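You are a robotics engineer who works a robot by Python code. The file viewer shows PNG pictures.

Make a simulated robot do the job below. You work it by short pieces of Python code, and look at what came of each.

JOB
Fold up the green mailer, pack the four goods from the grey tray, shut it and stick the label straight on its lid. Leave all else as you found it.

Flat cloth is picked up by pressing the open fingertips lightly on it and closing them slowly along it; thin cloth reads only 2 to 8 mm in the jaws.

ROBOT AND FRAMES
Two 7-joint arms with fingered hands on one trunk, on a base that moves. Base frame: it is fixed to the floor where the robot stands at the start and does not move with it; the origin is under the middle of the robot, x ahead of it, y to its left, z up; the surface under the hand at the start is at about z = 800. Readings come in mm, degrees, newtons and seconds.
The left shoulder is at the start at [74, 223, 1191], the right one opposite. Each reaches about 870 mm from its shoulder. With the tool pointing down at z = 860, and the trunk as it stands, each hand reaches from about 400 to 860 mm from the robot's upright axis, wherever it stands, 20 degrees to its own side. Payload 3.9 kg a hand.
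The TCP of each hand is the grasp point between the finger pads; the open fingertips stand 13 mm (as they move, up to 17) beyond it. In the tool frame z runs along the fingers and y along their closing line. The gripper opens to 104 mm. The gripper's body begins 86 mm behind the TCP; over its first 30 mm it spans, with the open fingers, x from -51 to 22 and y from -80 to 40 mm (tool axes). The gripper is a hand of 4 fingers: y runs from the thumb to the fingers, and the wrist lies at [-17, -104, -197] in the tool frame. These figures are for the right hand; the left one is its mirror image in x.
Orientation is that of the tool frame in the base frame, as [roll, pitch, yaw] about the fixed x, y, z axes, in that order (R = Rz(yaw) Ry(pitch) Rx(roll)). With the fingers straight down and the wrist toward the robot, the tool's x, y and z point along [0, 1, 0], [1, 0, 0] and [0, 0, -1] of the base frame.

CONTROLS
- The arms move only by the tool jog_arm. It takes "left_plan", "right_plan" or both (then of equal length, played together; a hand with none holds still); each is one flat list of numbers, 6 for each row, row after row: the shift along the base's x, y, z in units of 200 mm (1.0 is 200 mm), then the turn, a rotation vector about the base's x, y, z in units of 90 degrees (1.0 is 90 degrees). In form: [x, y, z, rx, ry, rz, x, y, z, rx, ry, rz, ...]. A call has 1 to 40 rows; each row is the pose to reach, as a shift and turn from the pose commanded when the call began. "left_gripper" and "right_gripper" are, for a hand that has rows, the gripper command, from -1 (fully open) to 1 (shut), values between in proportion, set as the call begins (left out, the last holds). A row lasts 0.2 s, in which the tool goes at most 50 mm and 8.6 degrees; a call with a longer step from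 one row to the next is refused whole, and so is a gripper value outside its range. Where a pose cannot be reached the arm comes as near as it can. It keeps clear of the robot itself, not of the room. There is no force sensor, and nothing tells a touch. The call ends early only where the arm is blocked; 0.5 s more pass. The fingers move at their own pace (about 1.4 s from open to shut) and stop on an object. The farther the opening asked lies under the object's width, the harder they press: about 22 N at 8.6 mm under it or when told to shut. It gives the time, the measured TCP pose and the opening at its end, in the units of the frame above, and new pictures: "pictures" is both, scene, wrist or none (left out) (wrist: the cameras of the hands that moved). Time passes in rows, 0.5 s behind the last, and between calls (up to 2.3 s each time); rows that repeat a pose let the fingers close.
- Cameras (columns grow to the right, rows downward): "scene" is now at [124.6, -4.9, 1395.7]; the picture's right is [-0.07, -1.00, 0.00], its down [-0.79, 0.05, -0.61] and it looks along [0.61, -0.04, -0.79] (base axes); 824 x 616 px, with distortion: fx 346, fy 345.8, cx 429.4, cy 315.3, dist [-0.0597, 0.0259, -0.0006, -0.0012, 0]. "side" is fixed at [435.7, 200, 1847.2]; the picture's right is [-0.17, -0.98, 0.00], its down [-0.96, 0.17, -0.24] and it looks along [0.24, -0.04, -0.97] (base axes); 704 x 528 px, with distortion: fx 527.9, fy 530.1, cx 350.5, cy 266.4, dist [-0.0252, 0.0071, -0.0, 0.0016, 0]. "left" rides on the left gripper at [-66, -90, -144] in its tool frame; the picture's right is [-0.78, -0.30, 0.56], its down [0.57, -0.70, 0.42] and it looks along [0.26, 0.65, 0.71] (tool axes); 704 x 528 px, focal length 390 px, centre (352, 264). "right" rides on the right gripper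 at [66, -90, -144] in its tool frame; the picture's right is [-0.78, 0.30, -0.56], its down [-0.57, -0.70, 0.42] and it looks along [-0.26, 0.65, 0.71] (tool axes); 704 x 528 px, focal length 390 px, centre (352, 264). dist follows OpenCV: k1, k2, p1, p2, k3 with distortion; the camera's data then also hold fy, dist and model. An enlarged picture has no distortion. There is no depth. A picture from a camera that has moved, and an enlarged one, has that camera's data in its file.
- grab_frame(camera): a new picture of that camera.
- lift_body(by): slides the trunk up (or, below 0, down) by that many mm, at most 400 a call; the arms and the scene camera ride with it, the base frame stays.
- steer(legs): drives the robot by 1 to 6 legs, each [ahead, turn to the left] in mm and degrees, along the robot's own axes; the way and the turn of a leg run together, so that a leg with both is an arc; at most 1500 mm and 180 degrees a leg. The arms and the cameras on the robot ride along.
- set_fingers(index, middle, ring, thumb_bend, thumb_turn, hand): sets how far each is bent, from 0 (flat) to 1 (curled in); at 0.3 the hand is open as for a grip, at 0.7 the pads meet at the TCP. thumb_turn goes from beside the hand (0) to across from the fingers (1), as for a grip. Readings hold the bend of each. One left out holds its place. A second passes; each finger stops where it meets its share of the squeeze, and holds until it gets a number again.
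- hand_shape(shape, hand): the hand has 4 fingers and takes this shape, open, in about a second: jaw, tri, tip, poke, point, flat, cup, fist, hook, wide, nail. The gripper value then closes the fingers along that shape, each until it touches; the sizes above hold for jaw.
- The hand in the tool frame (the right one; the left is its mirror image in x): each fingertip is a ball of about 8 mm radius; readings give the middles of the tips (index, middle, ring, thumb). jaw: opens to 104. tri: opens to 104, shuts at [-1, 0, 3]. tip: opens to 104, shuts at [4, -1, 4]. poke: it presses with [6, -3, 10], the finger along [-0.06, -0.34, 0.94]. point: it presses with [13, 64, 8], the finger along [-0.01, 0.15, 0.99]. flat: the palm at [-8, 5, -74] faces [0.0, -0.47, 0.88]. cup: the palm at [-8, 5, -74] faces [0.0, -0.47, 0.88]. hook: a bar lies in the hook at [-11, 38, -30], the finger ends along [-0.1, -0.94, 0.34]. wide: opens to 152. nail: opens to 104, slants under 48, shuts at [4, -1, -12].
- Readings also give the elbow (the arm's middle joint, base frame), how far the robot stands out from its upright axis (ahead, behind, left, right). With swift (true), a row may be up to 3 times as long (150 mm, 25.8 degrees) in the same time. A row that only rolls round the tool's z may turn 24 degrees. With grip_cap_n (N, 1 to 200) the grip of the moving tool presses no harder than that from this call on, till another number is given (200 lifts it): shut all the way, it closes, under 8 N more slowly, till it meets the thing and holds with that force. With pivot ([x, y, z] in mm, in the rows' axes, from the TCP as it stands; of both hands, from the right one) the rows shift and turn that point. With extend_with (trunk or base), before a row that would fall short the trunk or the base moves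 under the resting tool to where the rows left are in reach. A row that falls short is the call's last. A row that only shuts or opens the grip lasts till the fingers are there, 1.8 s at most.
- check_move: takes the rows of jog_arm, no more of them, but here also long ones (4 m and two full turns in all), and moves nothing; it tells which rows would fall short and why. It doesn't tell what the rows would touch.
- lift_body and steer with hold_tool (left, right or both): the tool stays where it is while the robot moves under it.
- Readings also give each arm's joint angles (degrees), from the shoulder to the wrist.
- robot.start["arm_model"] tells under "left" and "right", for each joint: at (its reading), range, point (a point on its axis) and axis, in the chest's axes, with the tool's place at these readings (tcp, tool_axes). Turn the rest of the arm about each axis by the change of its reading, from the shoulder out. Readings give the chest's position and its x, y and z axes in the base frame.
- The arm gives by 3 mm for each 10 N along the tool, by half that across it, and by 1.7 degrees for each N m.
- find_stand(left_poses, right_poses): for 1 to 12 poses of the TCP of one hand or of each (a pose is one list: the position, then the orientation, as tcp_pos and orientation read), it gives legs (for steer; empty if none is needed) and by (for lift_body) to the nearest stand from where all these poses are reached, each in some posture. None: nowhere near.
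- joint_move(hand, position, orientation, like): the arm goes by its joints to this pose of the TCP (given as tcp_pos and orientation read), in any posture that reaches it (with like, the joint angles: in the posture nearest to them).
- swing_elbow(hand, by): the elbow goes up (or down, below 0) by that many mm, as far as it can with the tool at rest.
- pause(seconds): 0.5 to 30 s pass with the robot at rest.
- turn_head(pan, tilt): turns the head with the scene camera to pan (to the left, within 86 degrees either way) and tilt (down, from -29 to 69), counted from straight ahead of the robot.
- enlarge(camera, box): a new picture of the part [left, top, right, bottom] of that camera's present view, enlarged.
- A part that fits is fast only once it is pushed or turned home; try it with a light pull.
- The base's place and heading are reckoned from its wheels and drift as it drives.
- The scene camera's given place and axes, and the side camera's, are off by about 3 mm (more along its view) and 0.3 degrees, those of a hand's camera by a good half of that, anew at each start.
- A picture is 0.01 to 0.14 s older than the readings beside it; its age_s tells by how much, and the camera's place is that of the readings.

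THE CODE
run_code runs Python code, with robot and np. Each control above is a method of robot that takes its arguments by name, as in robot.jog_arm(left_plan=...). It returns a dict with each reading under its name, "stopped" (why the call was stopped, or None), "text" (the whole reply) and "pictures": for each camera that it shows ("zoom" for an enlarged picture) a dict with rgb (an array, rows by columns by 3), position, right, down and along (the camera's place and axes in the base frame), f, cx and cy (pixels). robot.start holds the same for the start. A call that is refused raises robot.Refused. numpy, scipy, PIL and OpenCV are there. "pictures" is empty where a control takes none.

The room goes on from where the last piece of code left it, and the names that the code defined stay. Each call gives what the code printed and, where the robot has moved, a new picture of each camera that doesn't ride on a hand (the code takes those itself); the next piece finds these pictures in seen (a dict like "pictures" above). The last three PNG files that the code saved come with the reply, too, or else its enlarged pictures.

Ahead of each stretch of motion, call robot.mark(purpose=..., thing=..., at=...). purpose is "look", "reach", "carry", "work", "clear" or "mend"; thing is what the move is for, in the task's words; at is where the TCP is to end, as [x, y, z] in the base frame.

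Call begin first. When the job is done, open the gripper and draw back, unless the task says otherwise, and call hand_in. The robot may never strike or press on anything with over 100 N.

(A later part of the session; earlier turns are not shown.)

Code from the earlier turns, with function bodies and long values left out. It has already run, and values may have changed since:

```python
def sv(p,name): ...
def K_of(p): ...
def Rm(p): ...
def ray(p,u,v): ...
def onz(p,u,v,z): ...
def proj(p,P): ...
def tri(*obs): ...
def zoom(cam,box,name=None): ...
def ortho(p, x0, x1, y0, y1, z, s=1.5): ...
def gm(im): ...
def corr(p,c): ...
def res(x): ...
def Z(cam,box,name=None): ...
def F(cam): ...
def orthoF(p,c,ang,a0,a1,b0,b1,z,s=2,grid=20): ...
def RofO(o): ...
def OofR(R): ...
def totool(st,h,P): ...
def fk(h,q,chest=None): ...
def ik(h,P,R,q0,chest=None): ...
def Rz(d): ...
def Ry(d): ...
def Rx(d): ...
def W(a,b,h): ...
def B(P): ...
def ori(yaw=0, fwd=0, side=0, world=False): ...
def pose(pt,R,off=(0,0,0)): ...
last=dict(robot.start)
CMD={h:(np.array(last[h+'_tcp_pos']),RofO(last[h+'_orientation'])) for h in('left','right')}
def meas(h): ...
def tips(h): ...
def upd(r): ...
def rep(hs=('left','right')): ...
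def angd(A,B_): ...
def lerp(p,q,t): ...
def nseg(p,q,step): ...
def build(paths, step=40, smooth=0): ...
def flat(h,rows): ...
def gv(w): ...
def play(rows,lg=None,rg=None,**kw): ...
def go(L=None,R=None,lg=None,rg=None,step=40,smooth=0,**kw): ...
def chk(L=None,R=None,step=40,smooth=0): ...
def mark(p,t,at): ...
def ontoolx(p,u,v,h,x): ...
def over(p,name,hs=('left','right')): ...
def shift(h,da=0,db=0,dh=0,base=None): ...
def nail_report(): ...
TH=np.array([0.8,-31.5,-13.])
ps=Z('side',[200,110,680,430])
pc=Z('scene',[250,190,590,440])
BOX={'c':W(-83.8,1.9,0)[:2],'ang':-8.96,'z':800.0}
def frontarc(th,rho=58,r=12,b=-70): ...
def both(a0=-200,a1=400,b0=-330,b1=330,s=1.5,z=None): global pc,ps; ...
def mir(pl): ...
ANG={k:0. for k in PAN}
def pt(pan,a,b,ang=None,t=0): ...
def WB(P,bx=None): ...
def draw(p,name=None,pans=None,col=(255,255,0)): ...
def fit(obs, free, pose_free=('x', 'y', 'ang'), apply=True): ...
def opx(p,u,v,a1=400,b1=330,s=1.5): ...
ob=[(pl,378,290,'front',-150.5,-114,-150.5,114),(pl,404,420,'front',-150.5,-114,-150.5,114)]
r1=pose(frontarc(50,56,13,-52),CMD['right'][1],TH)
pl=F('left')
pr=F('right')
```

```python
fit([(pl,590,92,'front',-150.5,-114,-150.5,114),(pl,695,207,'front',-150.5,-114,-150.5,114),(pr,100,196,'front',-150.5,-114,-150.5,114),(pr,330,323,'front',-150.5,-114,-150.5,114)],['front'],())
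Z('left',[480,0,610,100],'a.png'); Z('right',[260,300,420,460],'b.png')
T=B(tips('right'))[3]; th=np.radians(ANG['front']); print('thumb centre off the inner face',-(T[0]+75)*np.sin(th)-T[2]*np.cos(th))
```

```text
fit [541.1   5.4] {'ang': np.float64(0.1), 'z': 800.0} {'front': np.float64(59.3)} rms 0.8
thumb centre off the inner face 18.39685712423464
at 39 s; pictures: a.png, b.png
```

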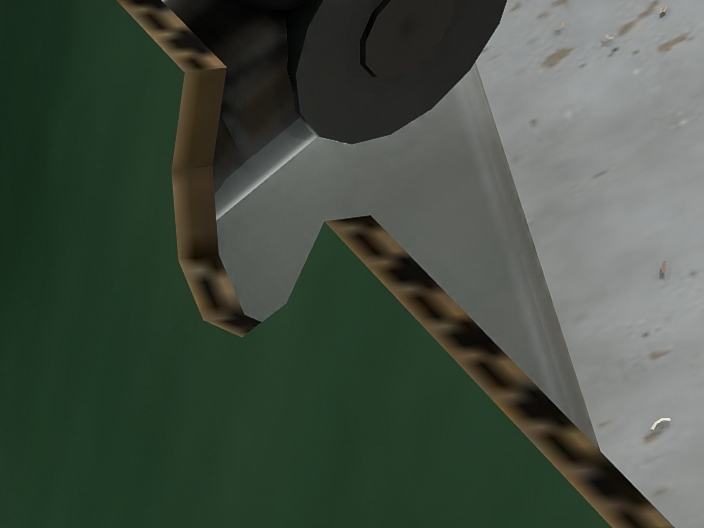

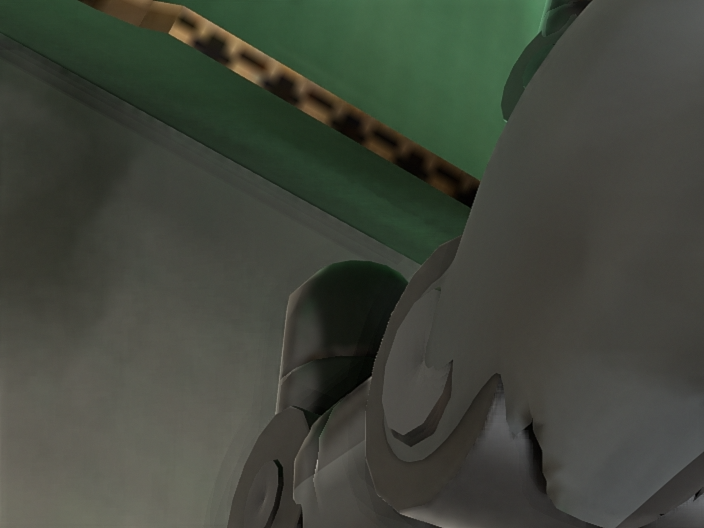

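```python
Rr=CMD['right'][1]; r0=CMD['right']
l1=shift('left',3,0,14); l2=shift('left',33,-4,14); l3=shift('left',36,-5,0)
arc=[pose(frontarc(th,58,13,-58),Rr,TH) for th in (62,80,98,116,132,147)]
mark('work','green mailer: fold the front wall',arc[-1][0])
go(L=[(*l1,15),(*l2,30),(*l3,8)]+[l3]*6,R=[r0,r0,r0]+arc)
rep(); pl=F('left'); pr=F('right'); ANG['front']=147; draw(pl,'a.png',['base','front']); draw(pr,'b.png',['base','front'])
```

```text
t 42.0 stopped None
left tcp [579.3  52.6 814.7] box [38.2 47.1 14.7] meas-cmd(box) [ 2.8 -3.9  9.7] rot [-1.4 -0.9  0.3] w 103.9 [0.3, 0.29, 0.3, 0.29, 0.98]
   tips box [[38.5, -12.9, 13.0], [60.6, -11.6, 12.4], [83.8, -4.3, 15.5], [26.9, 106.0, 12.5]] q [29.1, 16.8, -22.6, 87.9, 55.3, -79.6, -46.4]
right tcp [539.2 -55.1 840.2] box [ -2.  -60.5  40.2] meas-cmd(box) [-1.7  0.6  6.5] rot [ 0.1 -0.1  0.2] w 45.2 [0.62, 0.93, 0.95, 0.4, 1.0]
   tips box [[25.3, -52.8, 57.6], [-14.2, -71.1, 83.7], [-20.6, -89.5, 91.0], [-35.0, -58.8, 46.8]] q [10.0, 14.0, -41.9, 108.8, -19.1, -76.0, 52.2]
at 42 s; pictures: scene, side, a.png, b.png
```

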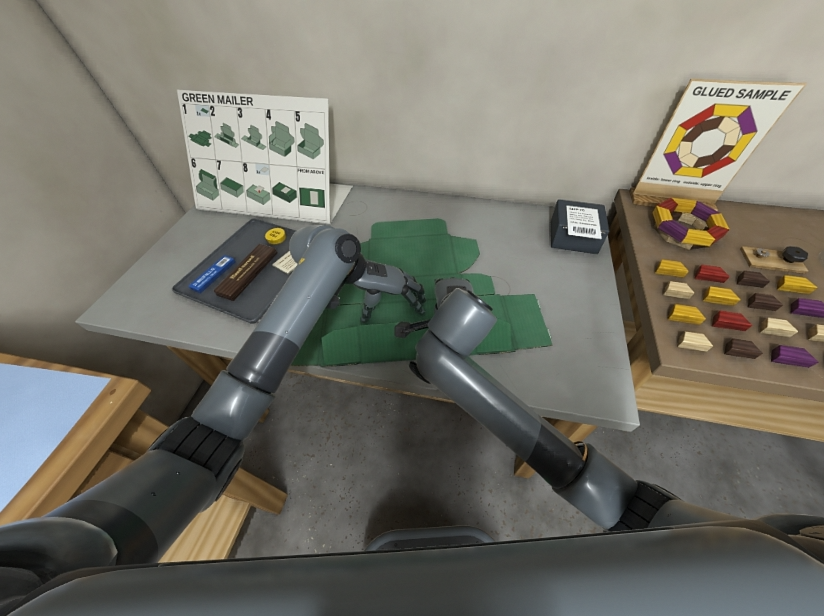

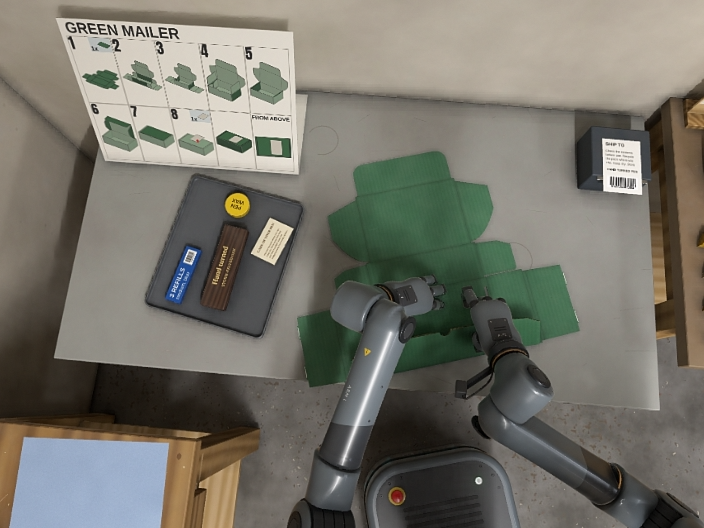

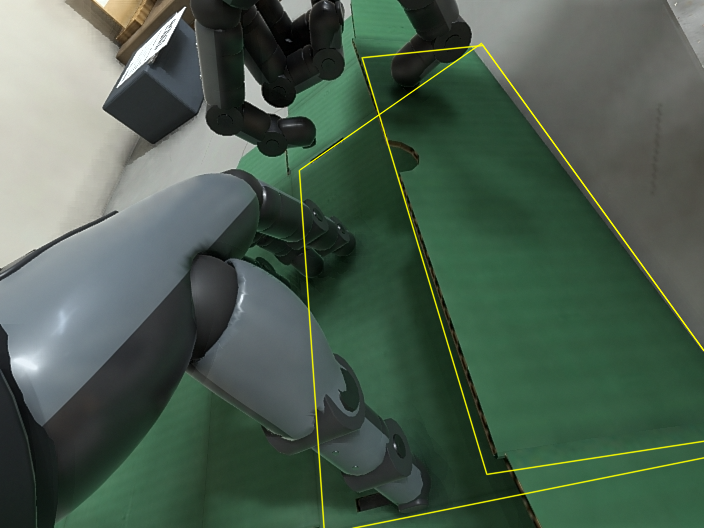

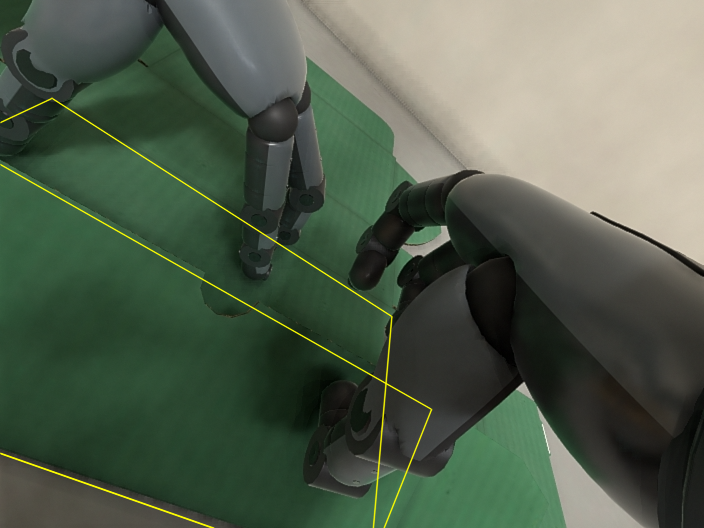

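```python
CAMO={'left':np.array([-66,-90,-144.]),'right':np.array([66,-90,-144.])}
def est(h,p=None):
    P,R=meas(h); f=fk(h,last[h+'_joint angles'],[0,0,last['chest position'][2]])[0]
    p=p or robot.grab_frame(camera=h)['pictures'][h]
    c=p['position']-R@CAMO[h]; o=B(CMD[h][0])
    print(h,'minus cmd: read',(B(P)-o).round(1),'fk',(B(f)-o).round(1),'cam',(B(c)-o).round(1))
est('left');est('right'); print(last['chest position'])
ims=both(-120,400); sv(ims[0],'a.png')
ps0=ps;pc0=pc;pl0=pl;pr0=pr
Rr=CMD['right'][1]
arc=[pose(frontarc(th,58,15,-58),Rr,TH) for th in (125,100,75)]
mark('clear','green mailer: front wall',arc[-1][0])
go(R=arc)
pl=F('left'); pr=F('right'); ANG['front']=90; draw(pl,'b.png',['base','front']); draw(pr,'c.png',['base','front']); est('right')
```

```text
left minus cmd: read [ 2.8 -3.9  9.7] fk [ 3.9 -2.9  7.3] cam [ 2.  -2.6  8.5]
right minus cmd: read [-1.7  0.6  6.5] fk [-0.1  0.2  5.4] cam [-1.6 -0.9  6.6]
[-2.9, 0.1, 1191.0]
right minus cmd: read [3.7 1.4 1.5] fk [3.6 0.4 1.2] cam [2.5 1.  2.2]
at 43 s; pictures: scene, side, a.png, b.png, c.png
```

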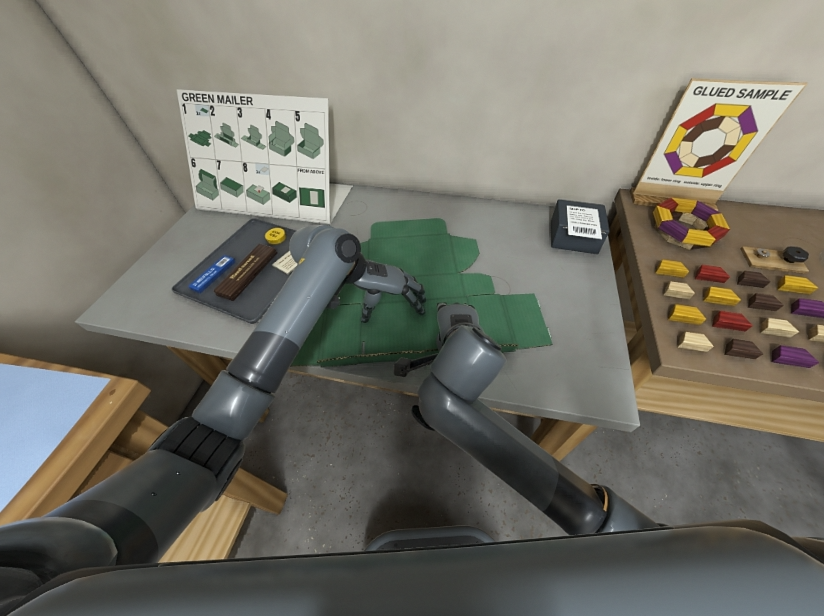

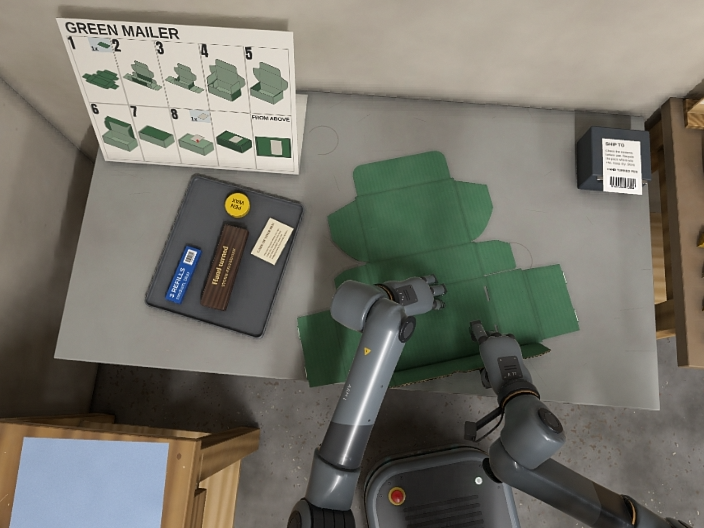

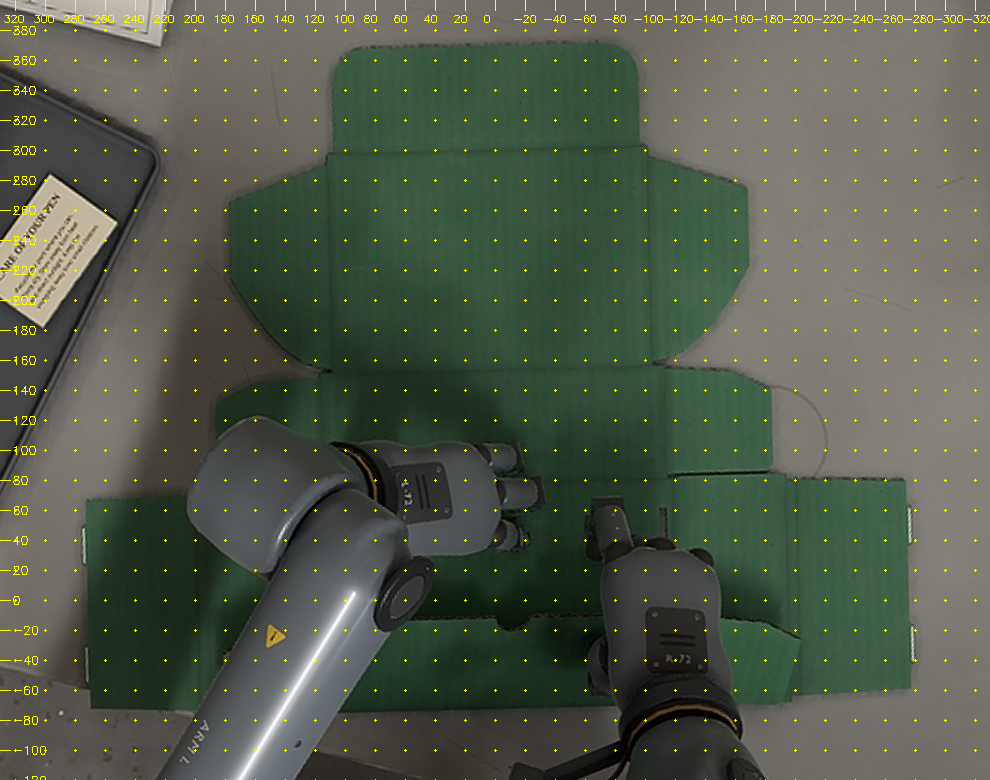

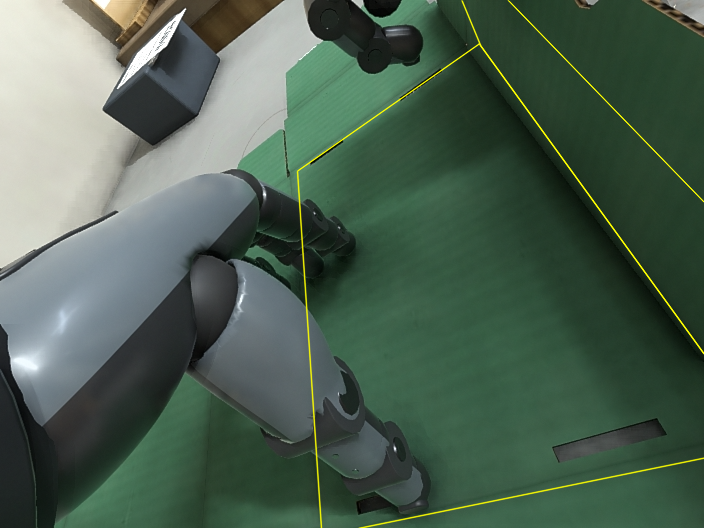

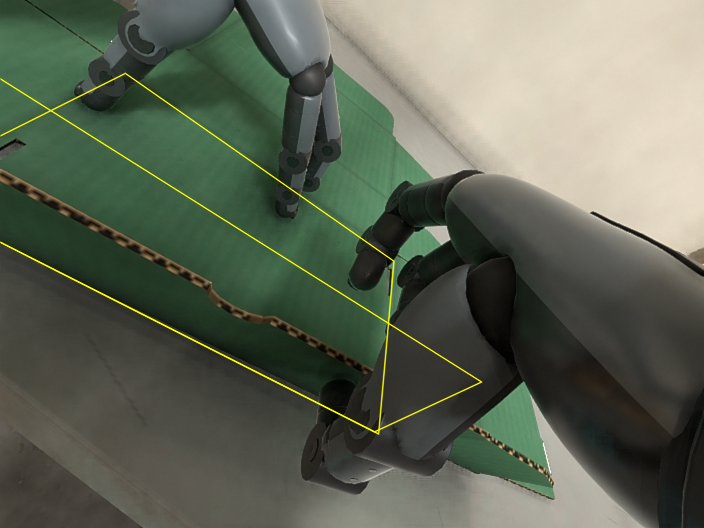

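```python
ob=[(*opx(ps0,326,154),'lid',295.5,106.5),(*opx(ps0,646,145),'lid',295.5,-106.5),(*opx(ps0,86,499),'iL',69.5,273),(*opx(ps0,91,709),'iL',-69.5,273),(*opx(ps0,905,479),'iR',69.5,-273),(*opx(ps0,911,688),'iR',-69.5,-273),
(*opx(ps0,420,618),'front',-150.5,-114,-150.5,114),(*opx(ps0,580,615),'front',-150.5,-114,-150.5,114),(pl0,430,270,'front',-150.5,-114,-150.5,114),(pl0,492,445,'front',-150.5,-114,-150.5,114)]
ANG['front']=140; fit(ob,['front']); ANG['front']=75
fit([(pr,100,222,'front',-150.5,-114,-150.5,114),(pr,330,347,'front',-150.5,-114,-150.5,114),(pl,680,20,'front',-150.5,-114,-150.5,114)],['front'],())
T=B(tips('right'))[3]; th=np.radians(ANG['front']); print(T,'thumb centre off the inner face',-(T[0]+75)*np.sin(th)-T[2]*np.cos(th))
Z('right',[260,300,420,460],'b.png')
```

```text
fit [545.5   3.5] {'ang': np.float64(1.57), 'z': 800.0} {'front': np.float64(137.1)} rms 0.5
fit [545.5   3.5] {'ang': np.float64(1.57), 'z': 800.0} {'front': np.float64(69.4)} rms 0.2
[-106.35729941  -52.17256565   52.36579336] thumb centre off the inner face 10.962967599356759
at 43 s; pictures: b.png
```

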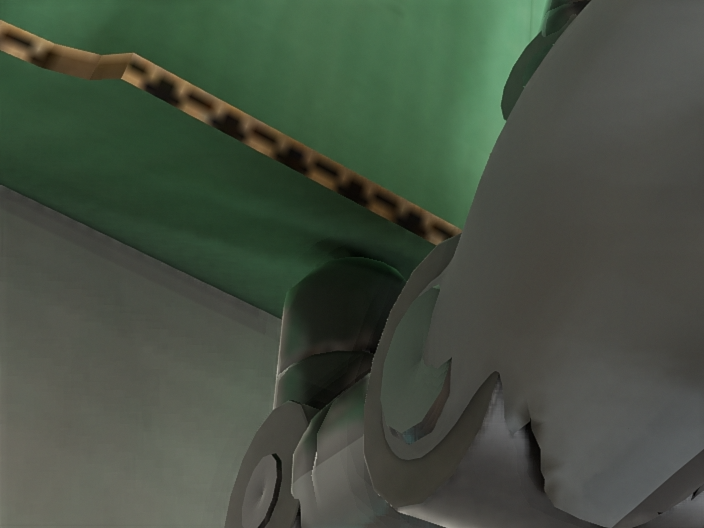

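```python
mark('reach','green mailer: front wall',W(-95,10,46))
upd(robot.hand_shape(shape='jaw',hand='right'))
l1=shift('left',0,5,40); l2=pose(W(70,250,110),ori(-75))
go(L=[(*l1,25),l2])
mark('reach','green mailer: back wall',W(110,290,30))
upd(robot.hand_shape(shape='flat',hand='left'))
rep(); print(last['left_fingertips'])
pr=F('right'); draw(pr,'a.png',['base','front']); pl=F('left'); sv(pl,'b.png')
```

```text
t 47.5 stopped None
left tcp [604.3 251.4 909.2] box [ 65.5 246.2 109.2] meas-cmd(box) [-4.5 -3.8 -0.8] rot [-0.2  0.1  0.2] w 0.1 [0.01, 0.04, 0.03, 0.36, 0.04]
   tips box [[73.9, 152.8, 131.0], [102.9, 153.3, 123.3], [126.6, 165.6, 129.3], [32.8, 184.2, 155.7]] q [31.8, 32.8, -3.6, 88.1, 68.6, -95.4, -51.7]
right tcp [473.4 -55.1 845.3] box [-73.7 -56.6  45.3] meas-cmd(box) [3.5 0.6 2. ] rot [ 0.1 -0.2  0.1] w 102.5 [0.31, 0.3, 0.3, 0.3, 0.98]
   tips box [[-16.4, -49.4, 51.9], [-15.8, -73.3, 52.1], [-17.9, -96.8, 55.6], [-131.6, -51.0, 33.2]] q [1.0, 16.9, -47.3, 119.9, -25.7, -79.5, 54.0]
[[-16.5, 92.4, -21.4], [11.6, 99.5, -13.8], [37.7, 93.9, -19.9], [-48.0, 51.4, -46.2]]
at 48 s; pictures: scene, side, a.png, b.png
```

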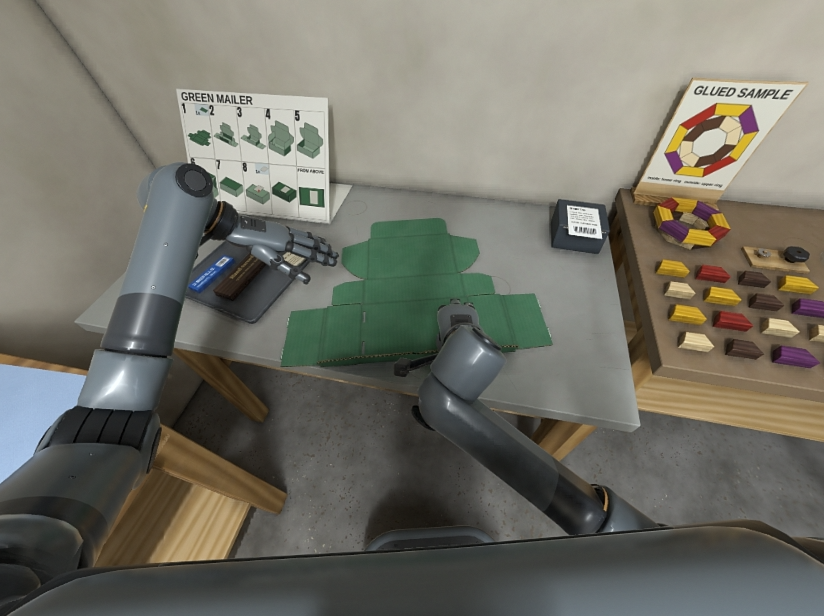

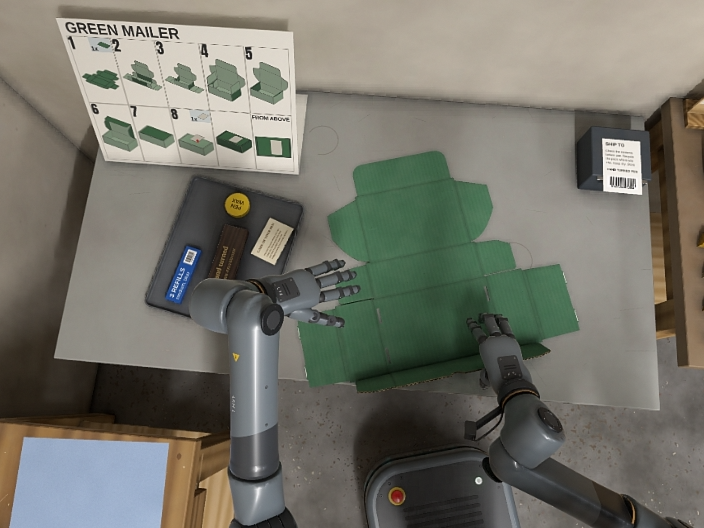

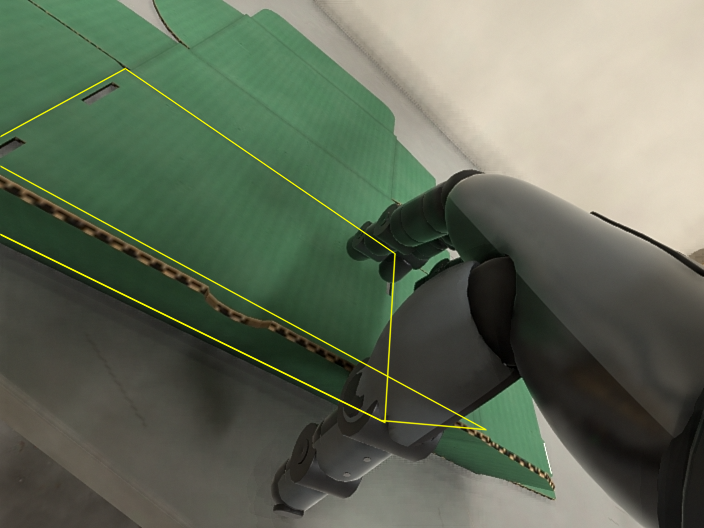

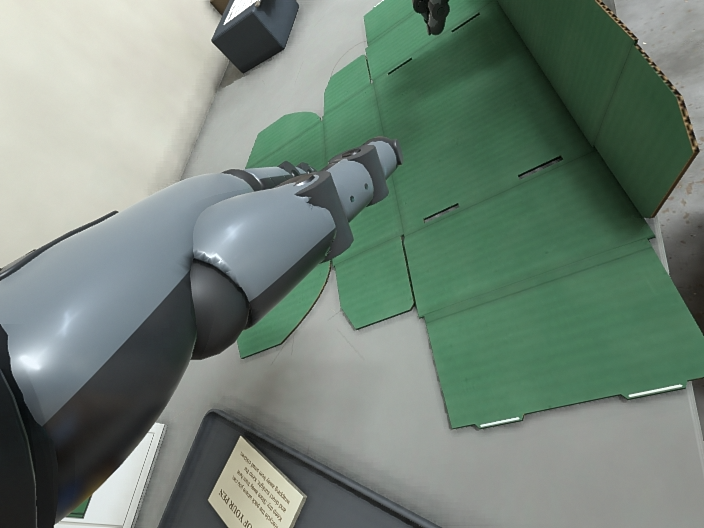

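```python
fit([(pr,100,228,'front',-150.5,-114,-150.5,114),(pr,330,354,'front',-150.5,-114,-150.5,114),(pl,636,40,'front',-150.5,114)],['front'],())
OFF={'left':np.array([-1,-2.5,1.5]),'right':np.array([1,-0.5,1.3])}
for h in OFF: CMD[h]=(CMD[h][0]+OFF[h],CMD[h][1])   # from now on CMD is my estimate of where the aim really lies
th=ANG['front']
g=pose(W(*pt('front',-75-47,14,t=-1.5)),ori(0,90-th),[0,0,2])
chk(R=[g])
mark('reach','green mailer: front wall',g[0])
go(R=[g],step=25,rg=gv(60))
go(R=[g],rg=1)
rep(['right']); sv(F('right'),'a.png')
```

```text
fit [545.5   3.5] {'ang': np.float64(1.57), 'z': 800.0} {'front': np.float64(67.6)} rms 0.4
2 rows: every row is in reach
right fingertips at the last pose, as now bent (base frame): [[504.0, 28.0, 864.0], [507.0, 5.0, 864.0], [507.0, -19.0, 868.0], [396.0, 13.0, 821.0]]
t 52.0 stopped None
right tcp [453.2  14.8 843.5] box [-92.   13.8  43.5] meas-cmd(box) [ 3.1 -0.2 -1.2] rot [-0.3 -0.1 -0.2] w 0.0 [0.71, 0.71, 0.71, 0.69, 1.0]
   tips box [[-87.6, 21.3, 40.7], [-87.2, 3.2, 41.8], [-88.5, -16.1, 43.7], [-100.4, 13.9, 36.0]] q [0.4, 16.0, -59.2, 113.9, -44.1, -70.8, 64.8]
at 52 s; pictures: scene, side, a.png
```

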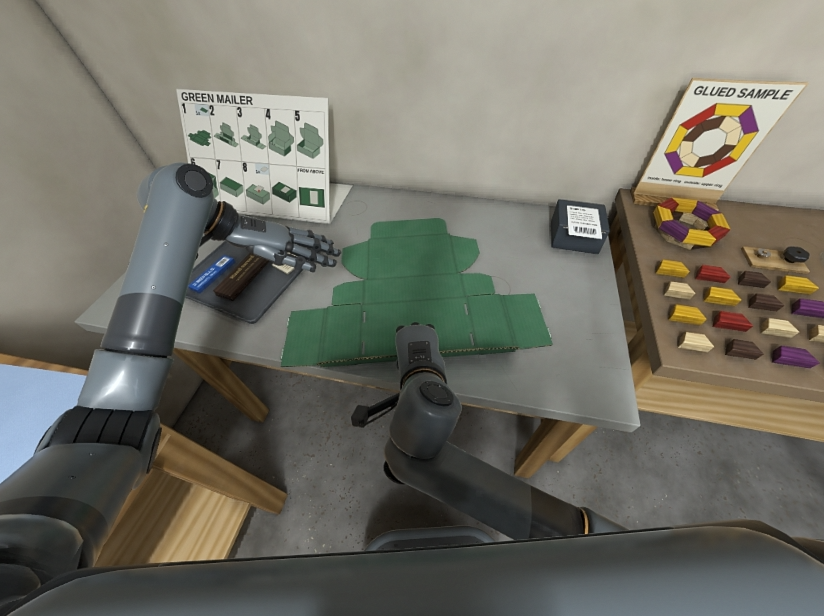

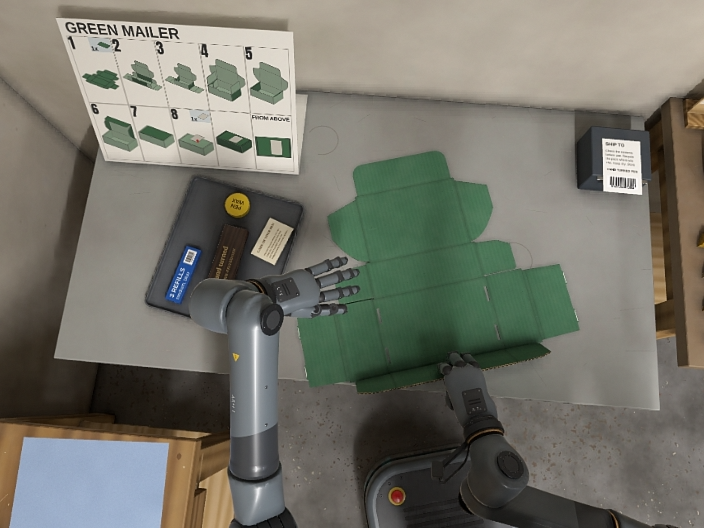

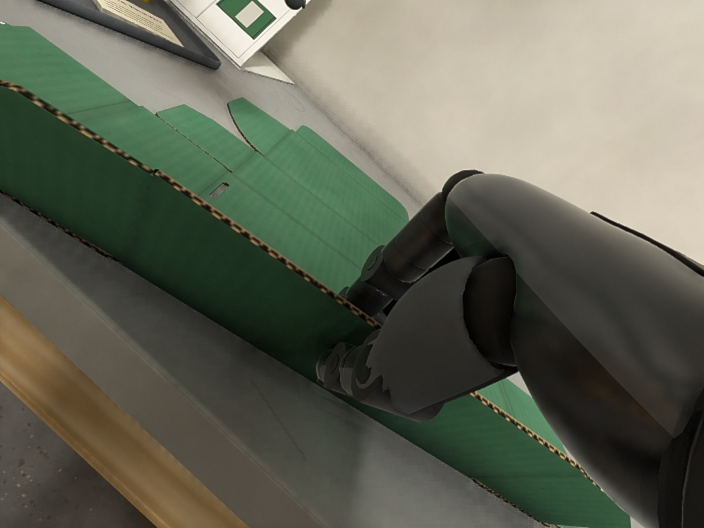

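```python
def inbox(h): 
    P,R=CMD[h]; return B(P),Rz(-BOX['ang'])@R
def frombox(G,d=(0,0,0)): return (W(*(G[0]+np.array(d))),Rz(BOX['ang'])@G[1])
G=inbox('right'); r1=frombox(G,(1,0,25))
BOX={'c':np.array([530.,10.]),'ang':8.0,'z':800.0}
r2=frombox(G,(8,0,85))
print(last['left_fingertips'])
FI=np.array([-16.5,92.4,-21.4])
l1=pose(W(125,215,125),ori(-80,8),FI); l2=pose(W(135,215,62),ori(-82,12),FI)
chk(L=[l1,l2],R=[r1,r2])
mark('carry','green mailer: lift by the front wall',r2[0])
go(L=[(*l1,30),(*l2,20)],R=[(*r1,10),(*r2,16)])
rep(); pl=F('left'); sv(pl,'a.png'); ims=both(-120,400); sv(pc,'b.png')
```

```text
[[-16.2, 92.5, -20.7], [10.9, 104.9, -18.3], [38.8, 96.9, -23.6], [-40.7, 55.7, -47.1]]
4 rows: every row is in reach
left fingertips at the last pose, as now bent (base frame): [[635.0, 243.0, 859.0], [665.0, 238.0, 860.0], [689.0, 255.0, 864.0], [600.0, 276.0, 878.0]]
right fingertips at the last pose, as now bent (base frame): [[447.0, 19.0, 927.0], [449.0, 1.0, 927.0], [451.0, -18.0, 930.0], [434.0, 10.0, 923.0]]
t 54.0 stopped None
left tcp [624.6 328.6 820.6] box [138.  302.3  20.6] meas-cmd(box) [-1.4 -0.1 -1.3] rot [-0.   0.1 -0.1] w 0.1 [0.01, 0.0, 0.0, 0.7, 0.0]
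   tips box [[133.9, 214.8, 60.1], [162.5, 206.0, 60.3], [188.9, 218.7, 63.8], [103.9, 252.5, 78.3]] q [35.7, 33.5, 2.5, 57.0, 77.3, -89.6, -80.0]
right tcp [442.7  10.8 929.7] box [-86.3  12.9 129.7] meas-cmd(box) [ 0.7 -1.1 -0. ] rot [-0.4 -0.1  0.1] w 0.0 [0.7, 0.71, 0.71, 0.68, 1.0]
   tips box [[-80.4, 19.2, 126.7], [-81.3, 1.9, 128.8], [-84.1, -17.2, 130.2], [-94.4, 12.1, 124.3]] q [3.2, 16.3, -57.4, 128.8, -34.9, -78.4, 49.9]
at 54 s; pictures: scene, side, a.png, b.png
```

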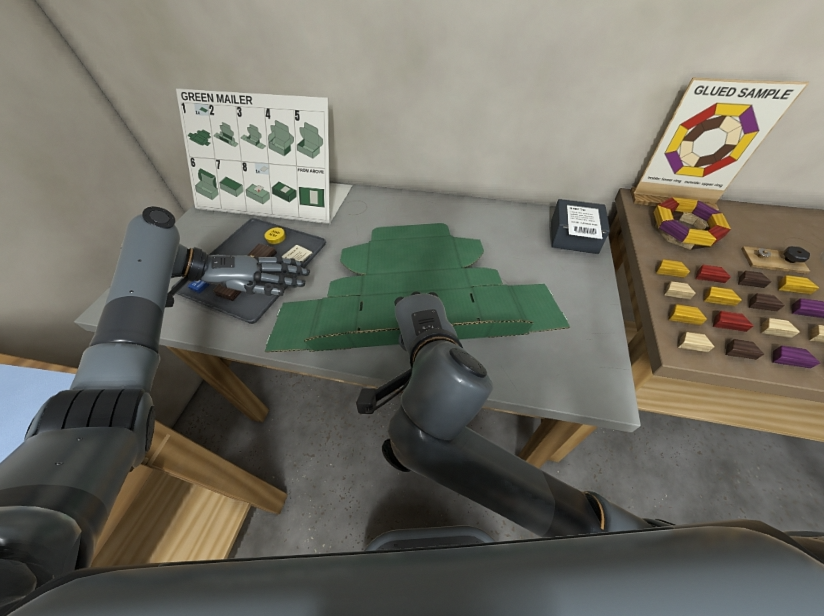

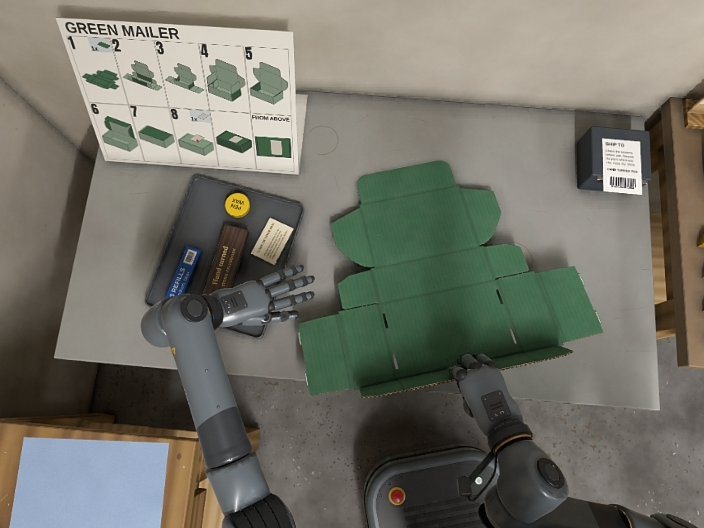

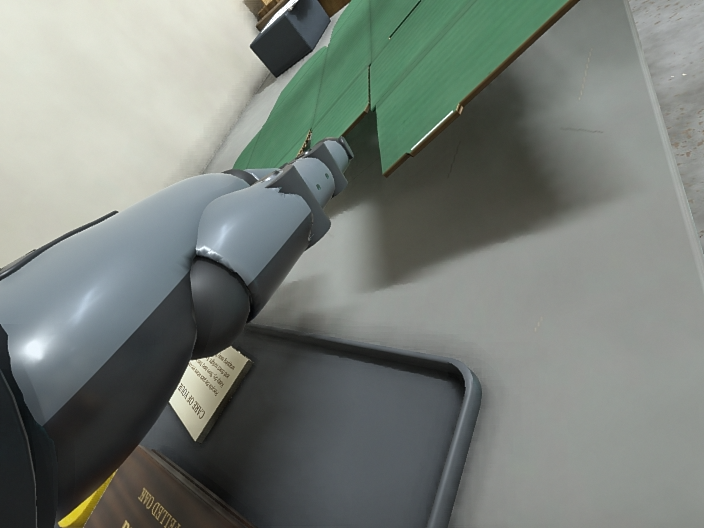

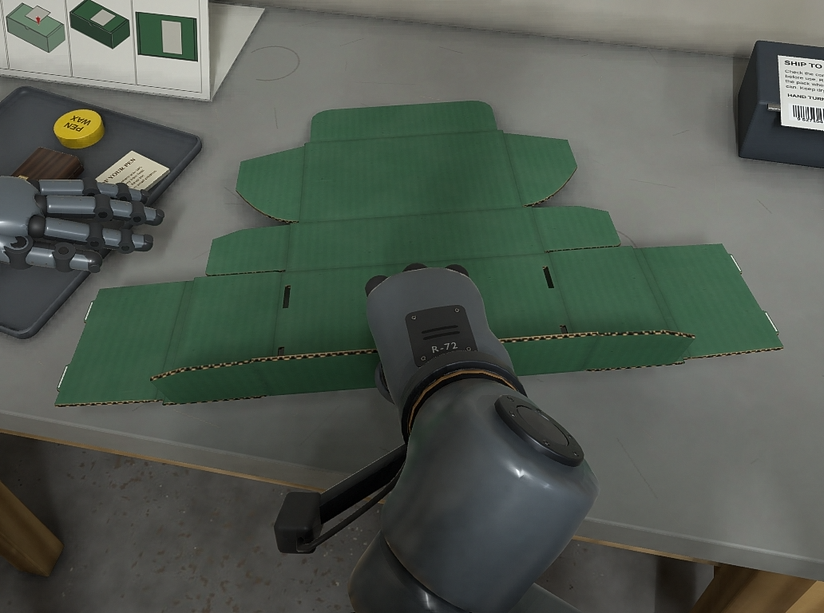

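```python
ps=Z('side',[280,140,620,410]); sv(ps,'a.png'); print(last['left_fingertips'])
```

```text
[[-16.2, 92.5, -20.7], [10.9, 104.9, -18.3], [38.8, 96.9, -23.6], [-40.7, 55.7, -47.1]]
at 54 s; pictures: a.png
```

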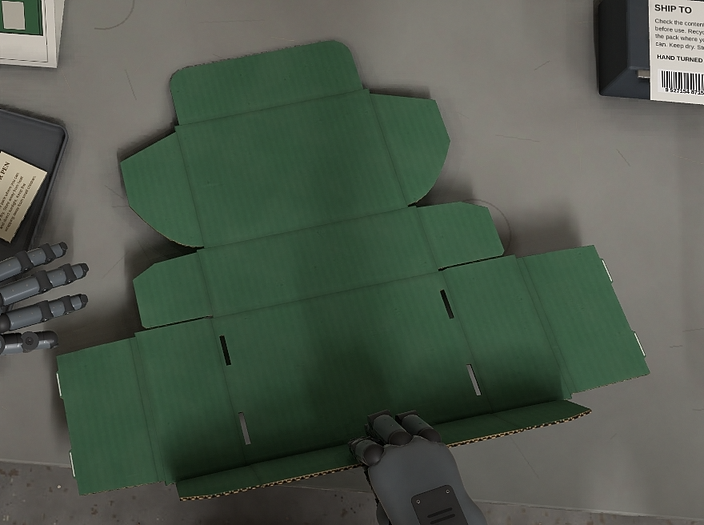

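```python
prs={'iL front':((79,495),(55,405),'iL',-69.5,273),'iL far':((56,355),(99,289),'iL',69.5,273),'iR far':((594,245),(722,244),'iR',69.5,-273),'iR front':((649,374),(781,348),'iR',-69.5,-273),
'earL tip':((133,279),(213,239),'eBL',133,185),'earL low':((142,325),(206,273),'eBL',81,185),'earR tip':((487,207),(609,212),'eBR',133,-185),'wingL far':((120,163),(240,161),'wL',266,172),'wingL near':((128,202),(236,188),'wL',212,172),
'lidL':((175,126),(305,142),'lid',295.5,106.5),'lidR':((370,89),(502,130),'lid',295.5,-106.5),'hingeL':((203,247),(294,222),'lid',150,106.5)}
ob=[]
for k,(a,b,*m) in prs.items():
    X,e=tri((ps,*a),(pc,*b)); print(k,B(X).round(1),e); ob+=[(ps,*a,*m),(pc,*b,*m)]
BT=dict(BOX)
fit(ob,['back','lid','oL','oR'],('x','y','z','ang','pitch','roll'),apply=False)
```

```text
iL front [-40.9 267.8  82.8] [0.3, 0.3]
iL far [ 93.3 253.1  53.4] [0.3, 0.3]
iR far [  32.8 -290.2   53.9] [0.2, 0.2]
iR front [-101.  -273.5   83.4] [0.5, 0.5]
earL tip [144.9 158.1  40.9] [0.1, 0.1]
earL low [ 96.4 163.7  49.4] [0.2, 0.2]
earR tip [ 105.  -210.4   39. ] [0.5, 0.5]
wingL far [273.1 132.   18.9] [0.0, 0.0]
wingL near [228.4 137.2  23.2] [0.0, 0.0]
lidL [296.8  63.   12.5] [0.1, 0.1]
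lidR [ 271.4 -149.5   13.7] [1.1, 1.1]
hingeL [154.9  81.6  38. ] [1.6, 1.6]
fit [527.5  -0.8] {'ang': np.float64(1.53), 'z': np.float64(866.55), 'pitch': np.float64(-12.34), 'roll': np.float64(0.08)} {'back': np.float64(2.7), 'lid': np.float64(-0.4), 'oL': np.float64(-0.0), 'oR': np.float64(1.0)} rms 1.7
at 54 s; pictures: none, as the robot has not moved
```

```python
BOX={'c':np.array([527.5,-0.8]),'ang':1.53,'z':800.0}
FT=np.array([-40.7,55.7,-47.1]); FI=np.array([-16.2,92.5,-20.7])
def show(h,ps_,pts):
    for p in ps_:
        print({k:B(p[0]+p[1]@np.array(v)).round(0).tolist() for k,v in pts.items()})
HP={'thumb':FT,'idx':FI,'ring':[38.8,96.9,-23.6],'thenar':[-25,-30,-85],'cam':CAMO['left'],'wrist':[17,-104,-197]}
l1=pose(W(132,212,17),ori(-76,6),FI); l2=pose(W(136,160,13),ori(-79,11),FI); l3=pose(W(116,104,26),ori(-82,19),FT)
show('left',[l1,l2,l3],HP); chk(L=[l1,l2,l3])
mark('reach','green mailer: back wall',l3[0])
go(L=[(*l1,22),(*l2,20)])
rep(['left']); pc=Z('scene',[230,200,430,350],'a.png'); sv(F('left'),'b.png')
```

```text
{'thumb': [99.0, 244.0, 39.0], 'idx': [132.0, 212.0, 17.0], 'ring': [186.0, 221.0, 20.0], 'thenar': [92.0, 335.0, 68.0], 'cam': [37.0, 389.0, 121.0], 'wrist': [112.0, 428.0, 172.0]}
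{'thumb': [104.0, 196.0, 32.0], 'idx': [136.0, 160.0, 13.0], 'ring': [191.0, 167.0, 17.0], 'thenar': [102.0, 288.0, 53.0], 'cam': [48.0, 349.0, 99.0], 'wrist': [125.0, 389.0, 149.0]}
{'thumb': [116.0, 104.0, 26.0], 'idx': [146.0, 64.0, 13.0], 'ring': [201.0, 69.0, 17.0], 'thenar': [119.0, 199.0, 34.0], 'cam': [67.0, 268.0, 70.0], 'wrist': [145.0, 310.0, 116.0]}
7 rows: left hand would fall short: row 6, 7 (row 6: the arm is stretched; short by 11.0 mm and 1.0 degrees; the last pose is in reach with the trunk moved by -50.0 mm; with extend_with the robot looks for a place from which the rows are in reach)
left fingertips at the last pose, as now bent (base frame): [[673.0, 69.0, 810.0], [702.0, 61.0, 814.0], [728.0, 75.0, 816.0], [641.0, 107.0, 824.0]]
t 55.6 stopped None
left tcp [655.9 253.4 773.4] box [135.1 250.7 -26.6] meas-cmd(box) [-0.2  2.3 -1.6] rot [-0.1 -0.   0.1] w 0.1 [0.01, 0.0, 0.0, 0.7, 0.0]
   tips box [[135.9, 162.4, 11.5], [164.9, 155.2, 11.6], [190.6, 169.3, 15.2], [104.0, 198.1, 30.3]] q [45.9, 25.3, -4.1, 39.5, 73.9, -82.1, -87.3]
at 56 s; pictures: scene, side, a.png, b.png
```

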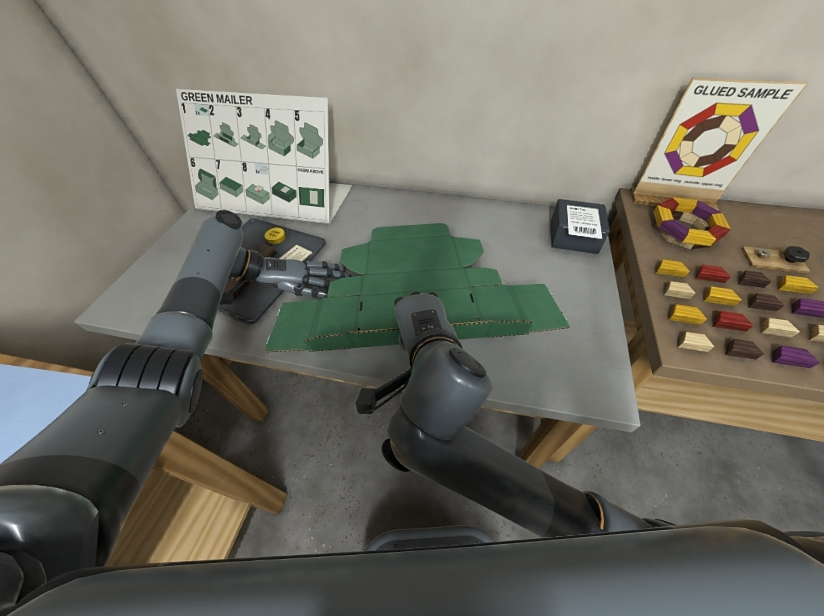

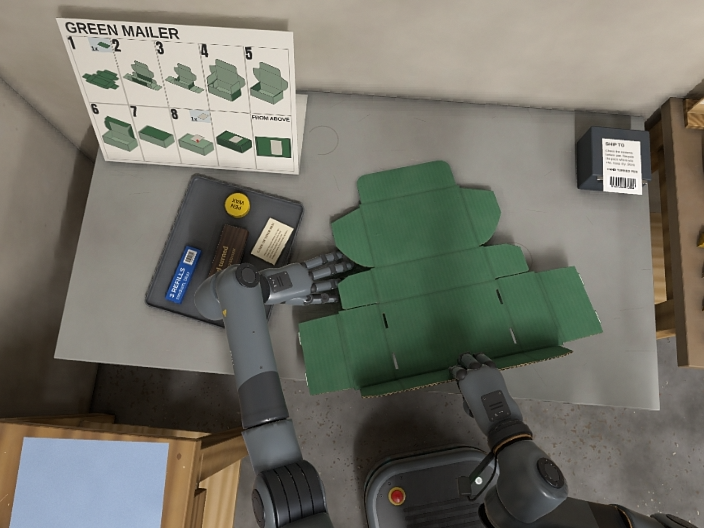

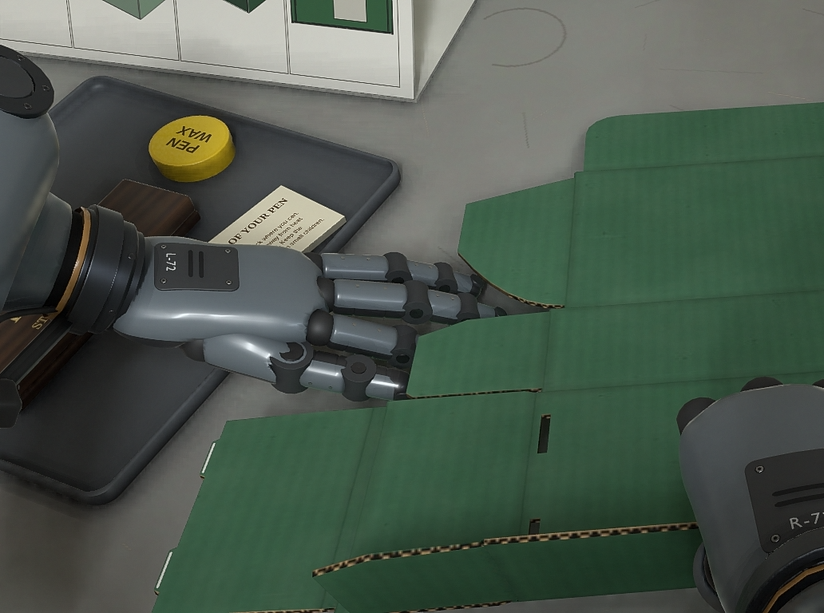

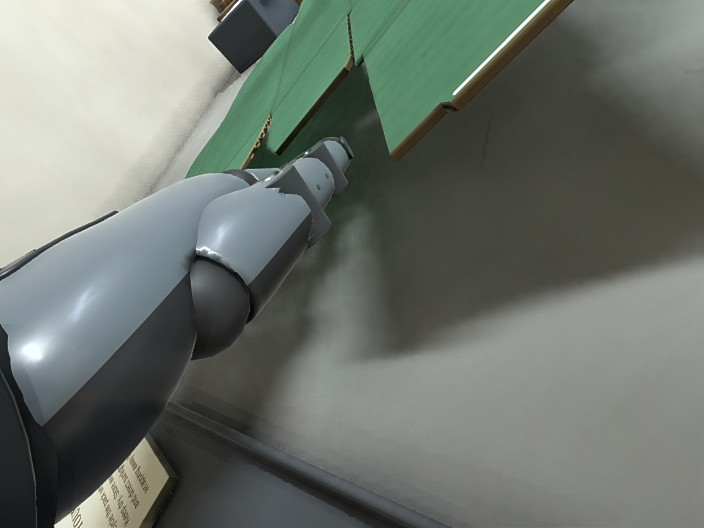

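```python
r0=CMD['right']
BOX={'c':np.array([514.,4.]),'ang':1.53,'z':800.0}
l3=pose(W(120,100,28),ori(-77,16),FT)
r1=(r0[0]+np.array([-12,4,-5]),ori(2,24)); r2=pose(W(-102,14,42),ori(1,32),[0,0,2])
show('left',[l3],HP); chk(L=[l3,l3],R=[r1,r2])
mark('carry','green mailer: set down on the left hand',r2[0])
go(L=[(*l3,20),l3],R=[r1,(*r2,18)])
rep(); pc=Z('scene',[250,190,590,440],'a.png'); ps=Z('side',[280,140,620,410],'b.png')
```

```text
{'thumb': [120.0, 100.0, 28.0], 'idx': [153.0, 64.0, 13.0], 'ring': [208.0, 73.0, 17.0], 'thenar': [114.0, 194.0, 41.0], 'cam': [58.0, 257.0, 81.0], 'wrist': [132.0, 303.0, 128.0]}
6 rows: every row is in reach
left fingertips at the last pose, as now bent (base frame): [[667.0, 74.0, 810.0], [696.0, 68.0, 813.0], [721.0, 84.0, 815.0], [632.0, 108.0, 826.0]]
right fingertips at the last pose, as now bent (base frame): [[417.0, 22.0, 841.0], [417.0, 4.0, 843.0], [414.0, -15.0, 845.0], [404.0, 14.0, 837.0]]
t 58.1 stopped None
left tcp [661.1 157.8 764.7] box [151.2 149.8 -35.3] meas-cmd(box) [ 0.6  1.1 -2.7] rot [ 0.2 -0.1 -0. ] w 0.1 [0.0, 0.0, 0.0, 0.7, 0.0]
   tips box [[153.6, 62.7, 14.9], [183.2, 58.7, 10.9], [208.3, 73.9, 13.9], [120.4, 100.9, 25.0]] q [41.2, 17.6, -4.5, 49.0, 72.0, -75.5, -80.0]
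right tcp [407.   14.6 844.5] box [-106.7   13.5   44.5] meas-cmd(box) [-3.6 -0.5  0.8] rot [-0.4 -0.2  0.3] w 0.0 [0.69, 0.71, 0.72, 0.68, 1.0]
   tips box [[-100.6, 20.2, 43.4], [-101.8, 2.2, 44.2], [-107.5, -15.1, 45.2], [-113.9, 14.0, 37.6]] q [-4.4, 23.2, -66.1, 115.4, -60.9, -67.2, 77.5]
at 58 s; pictures: scene, side, a.png, b.png
```

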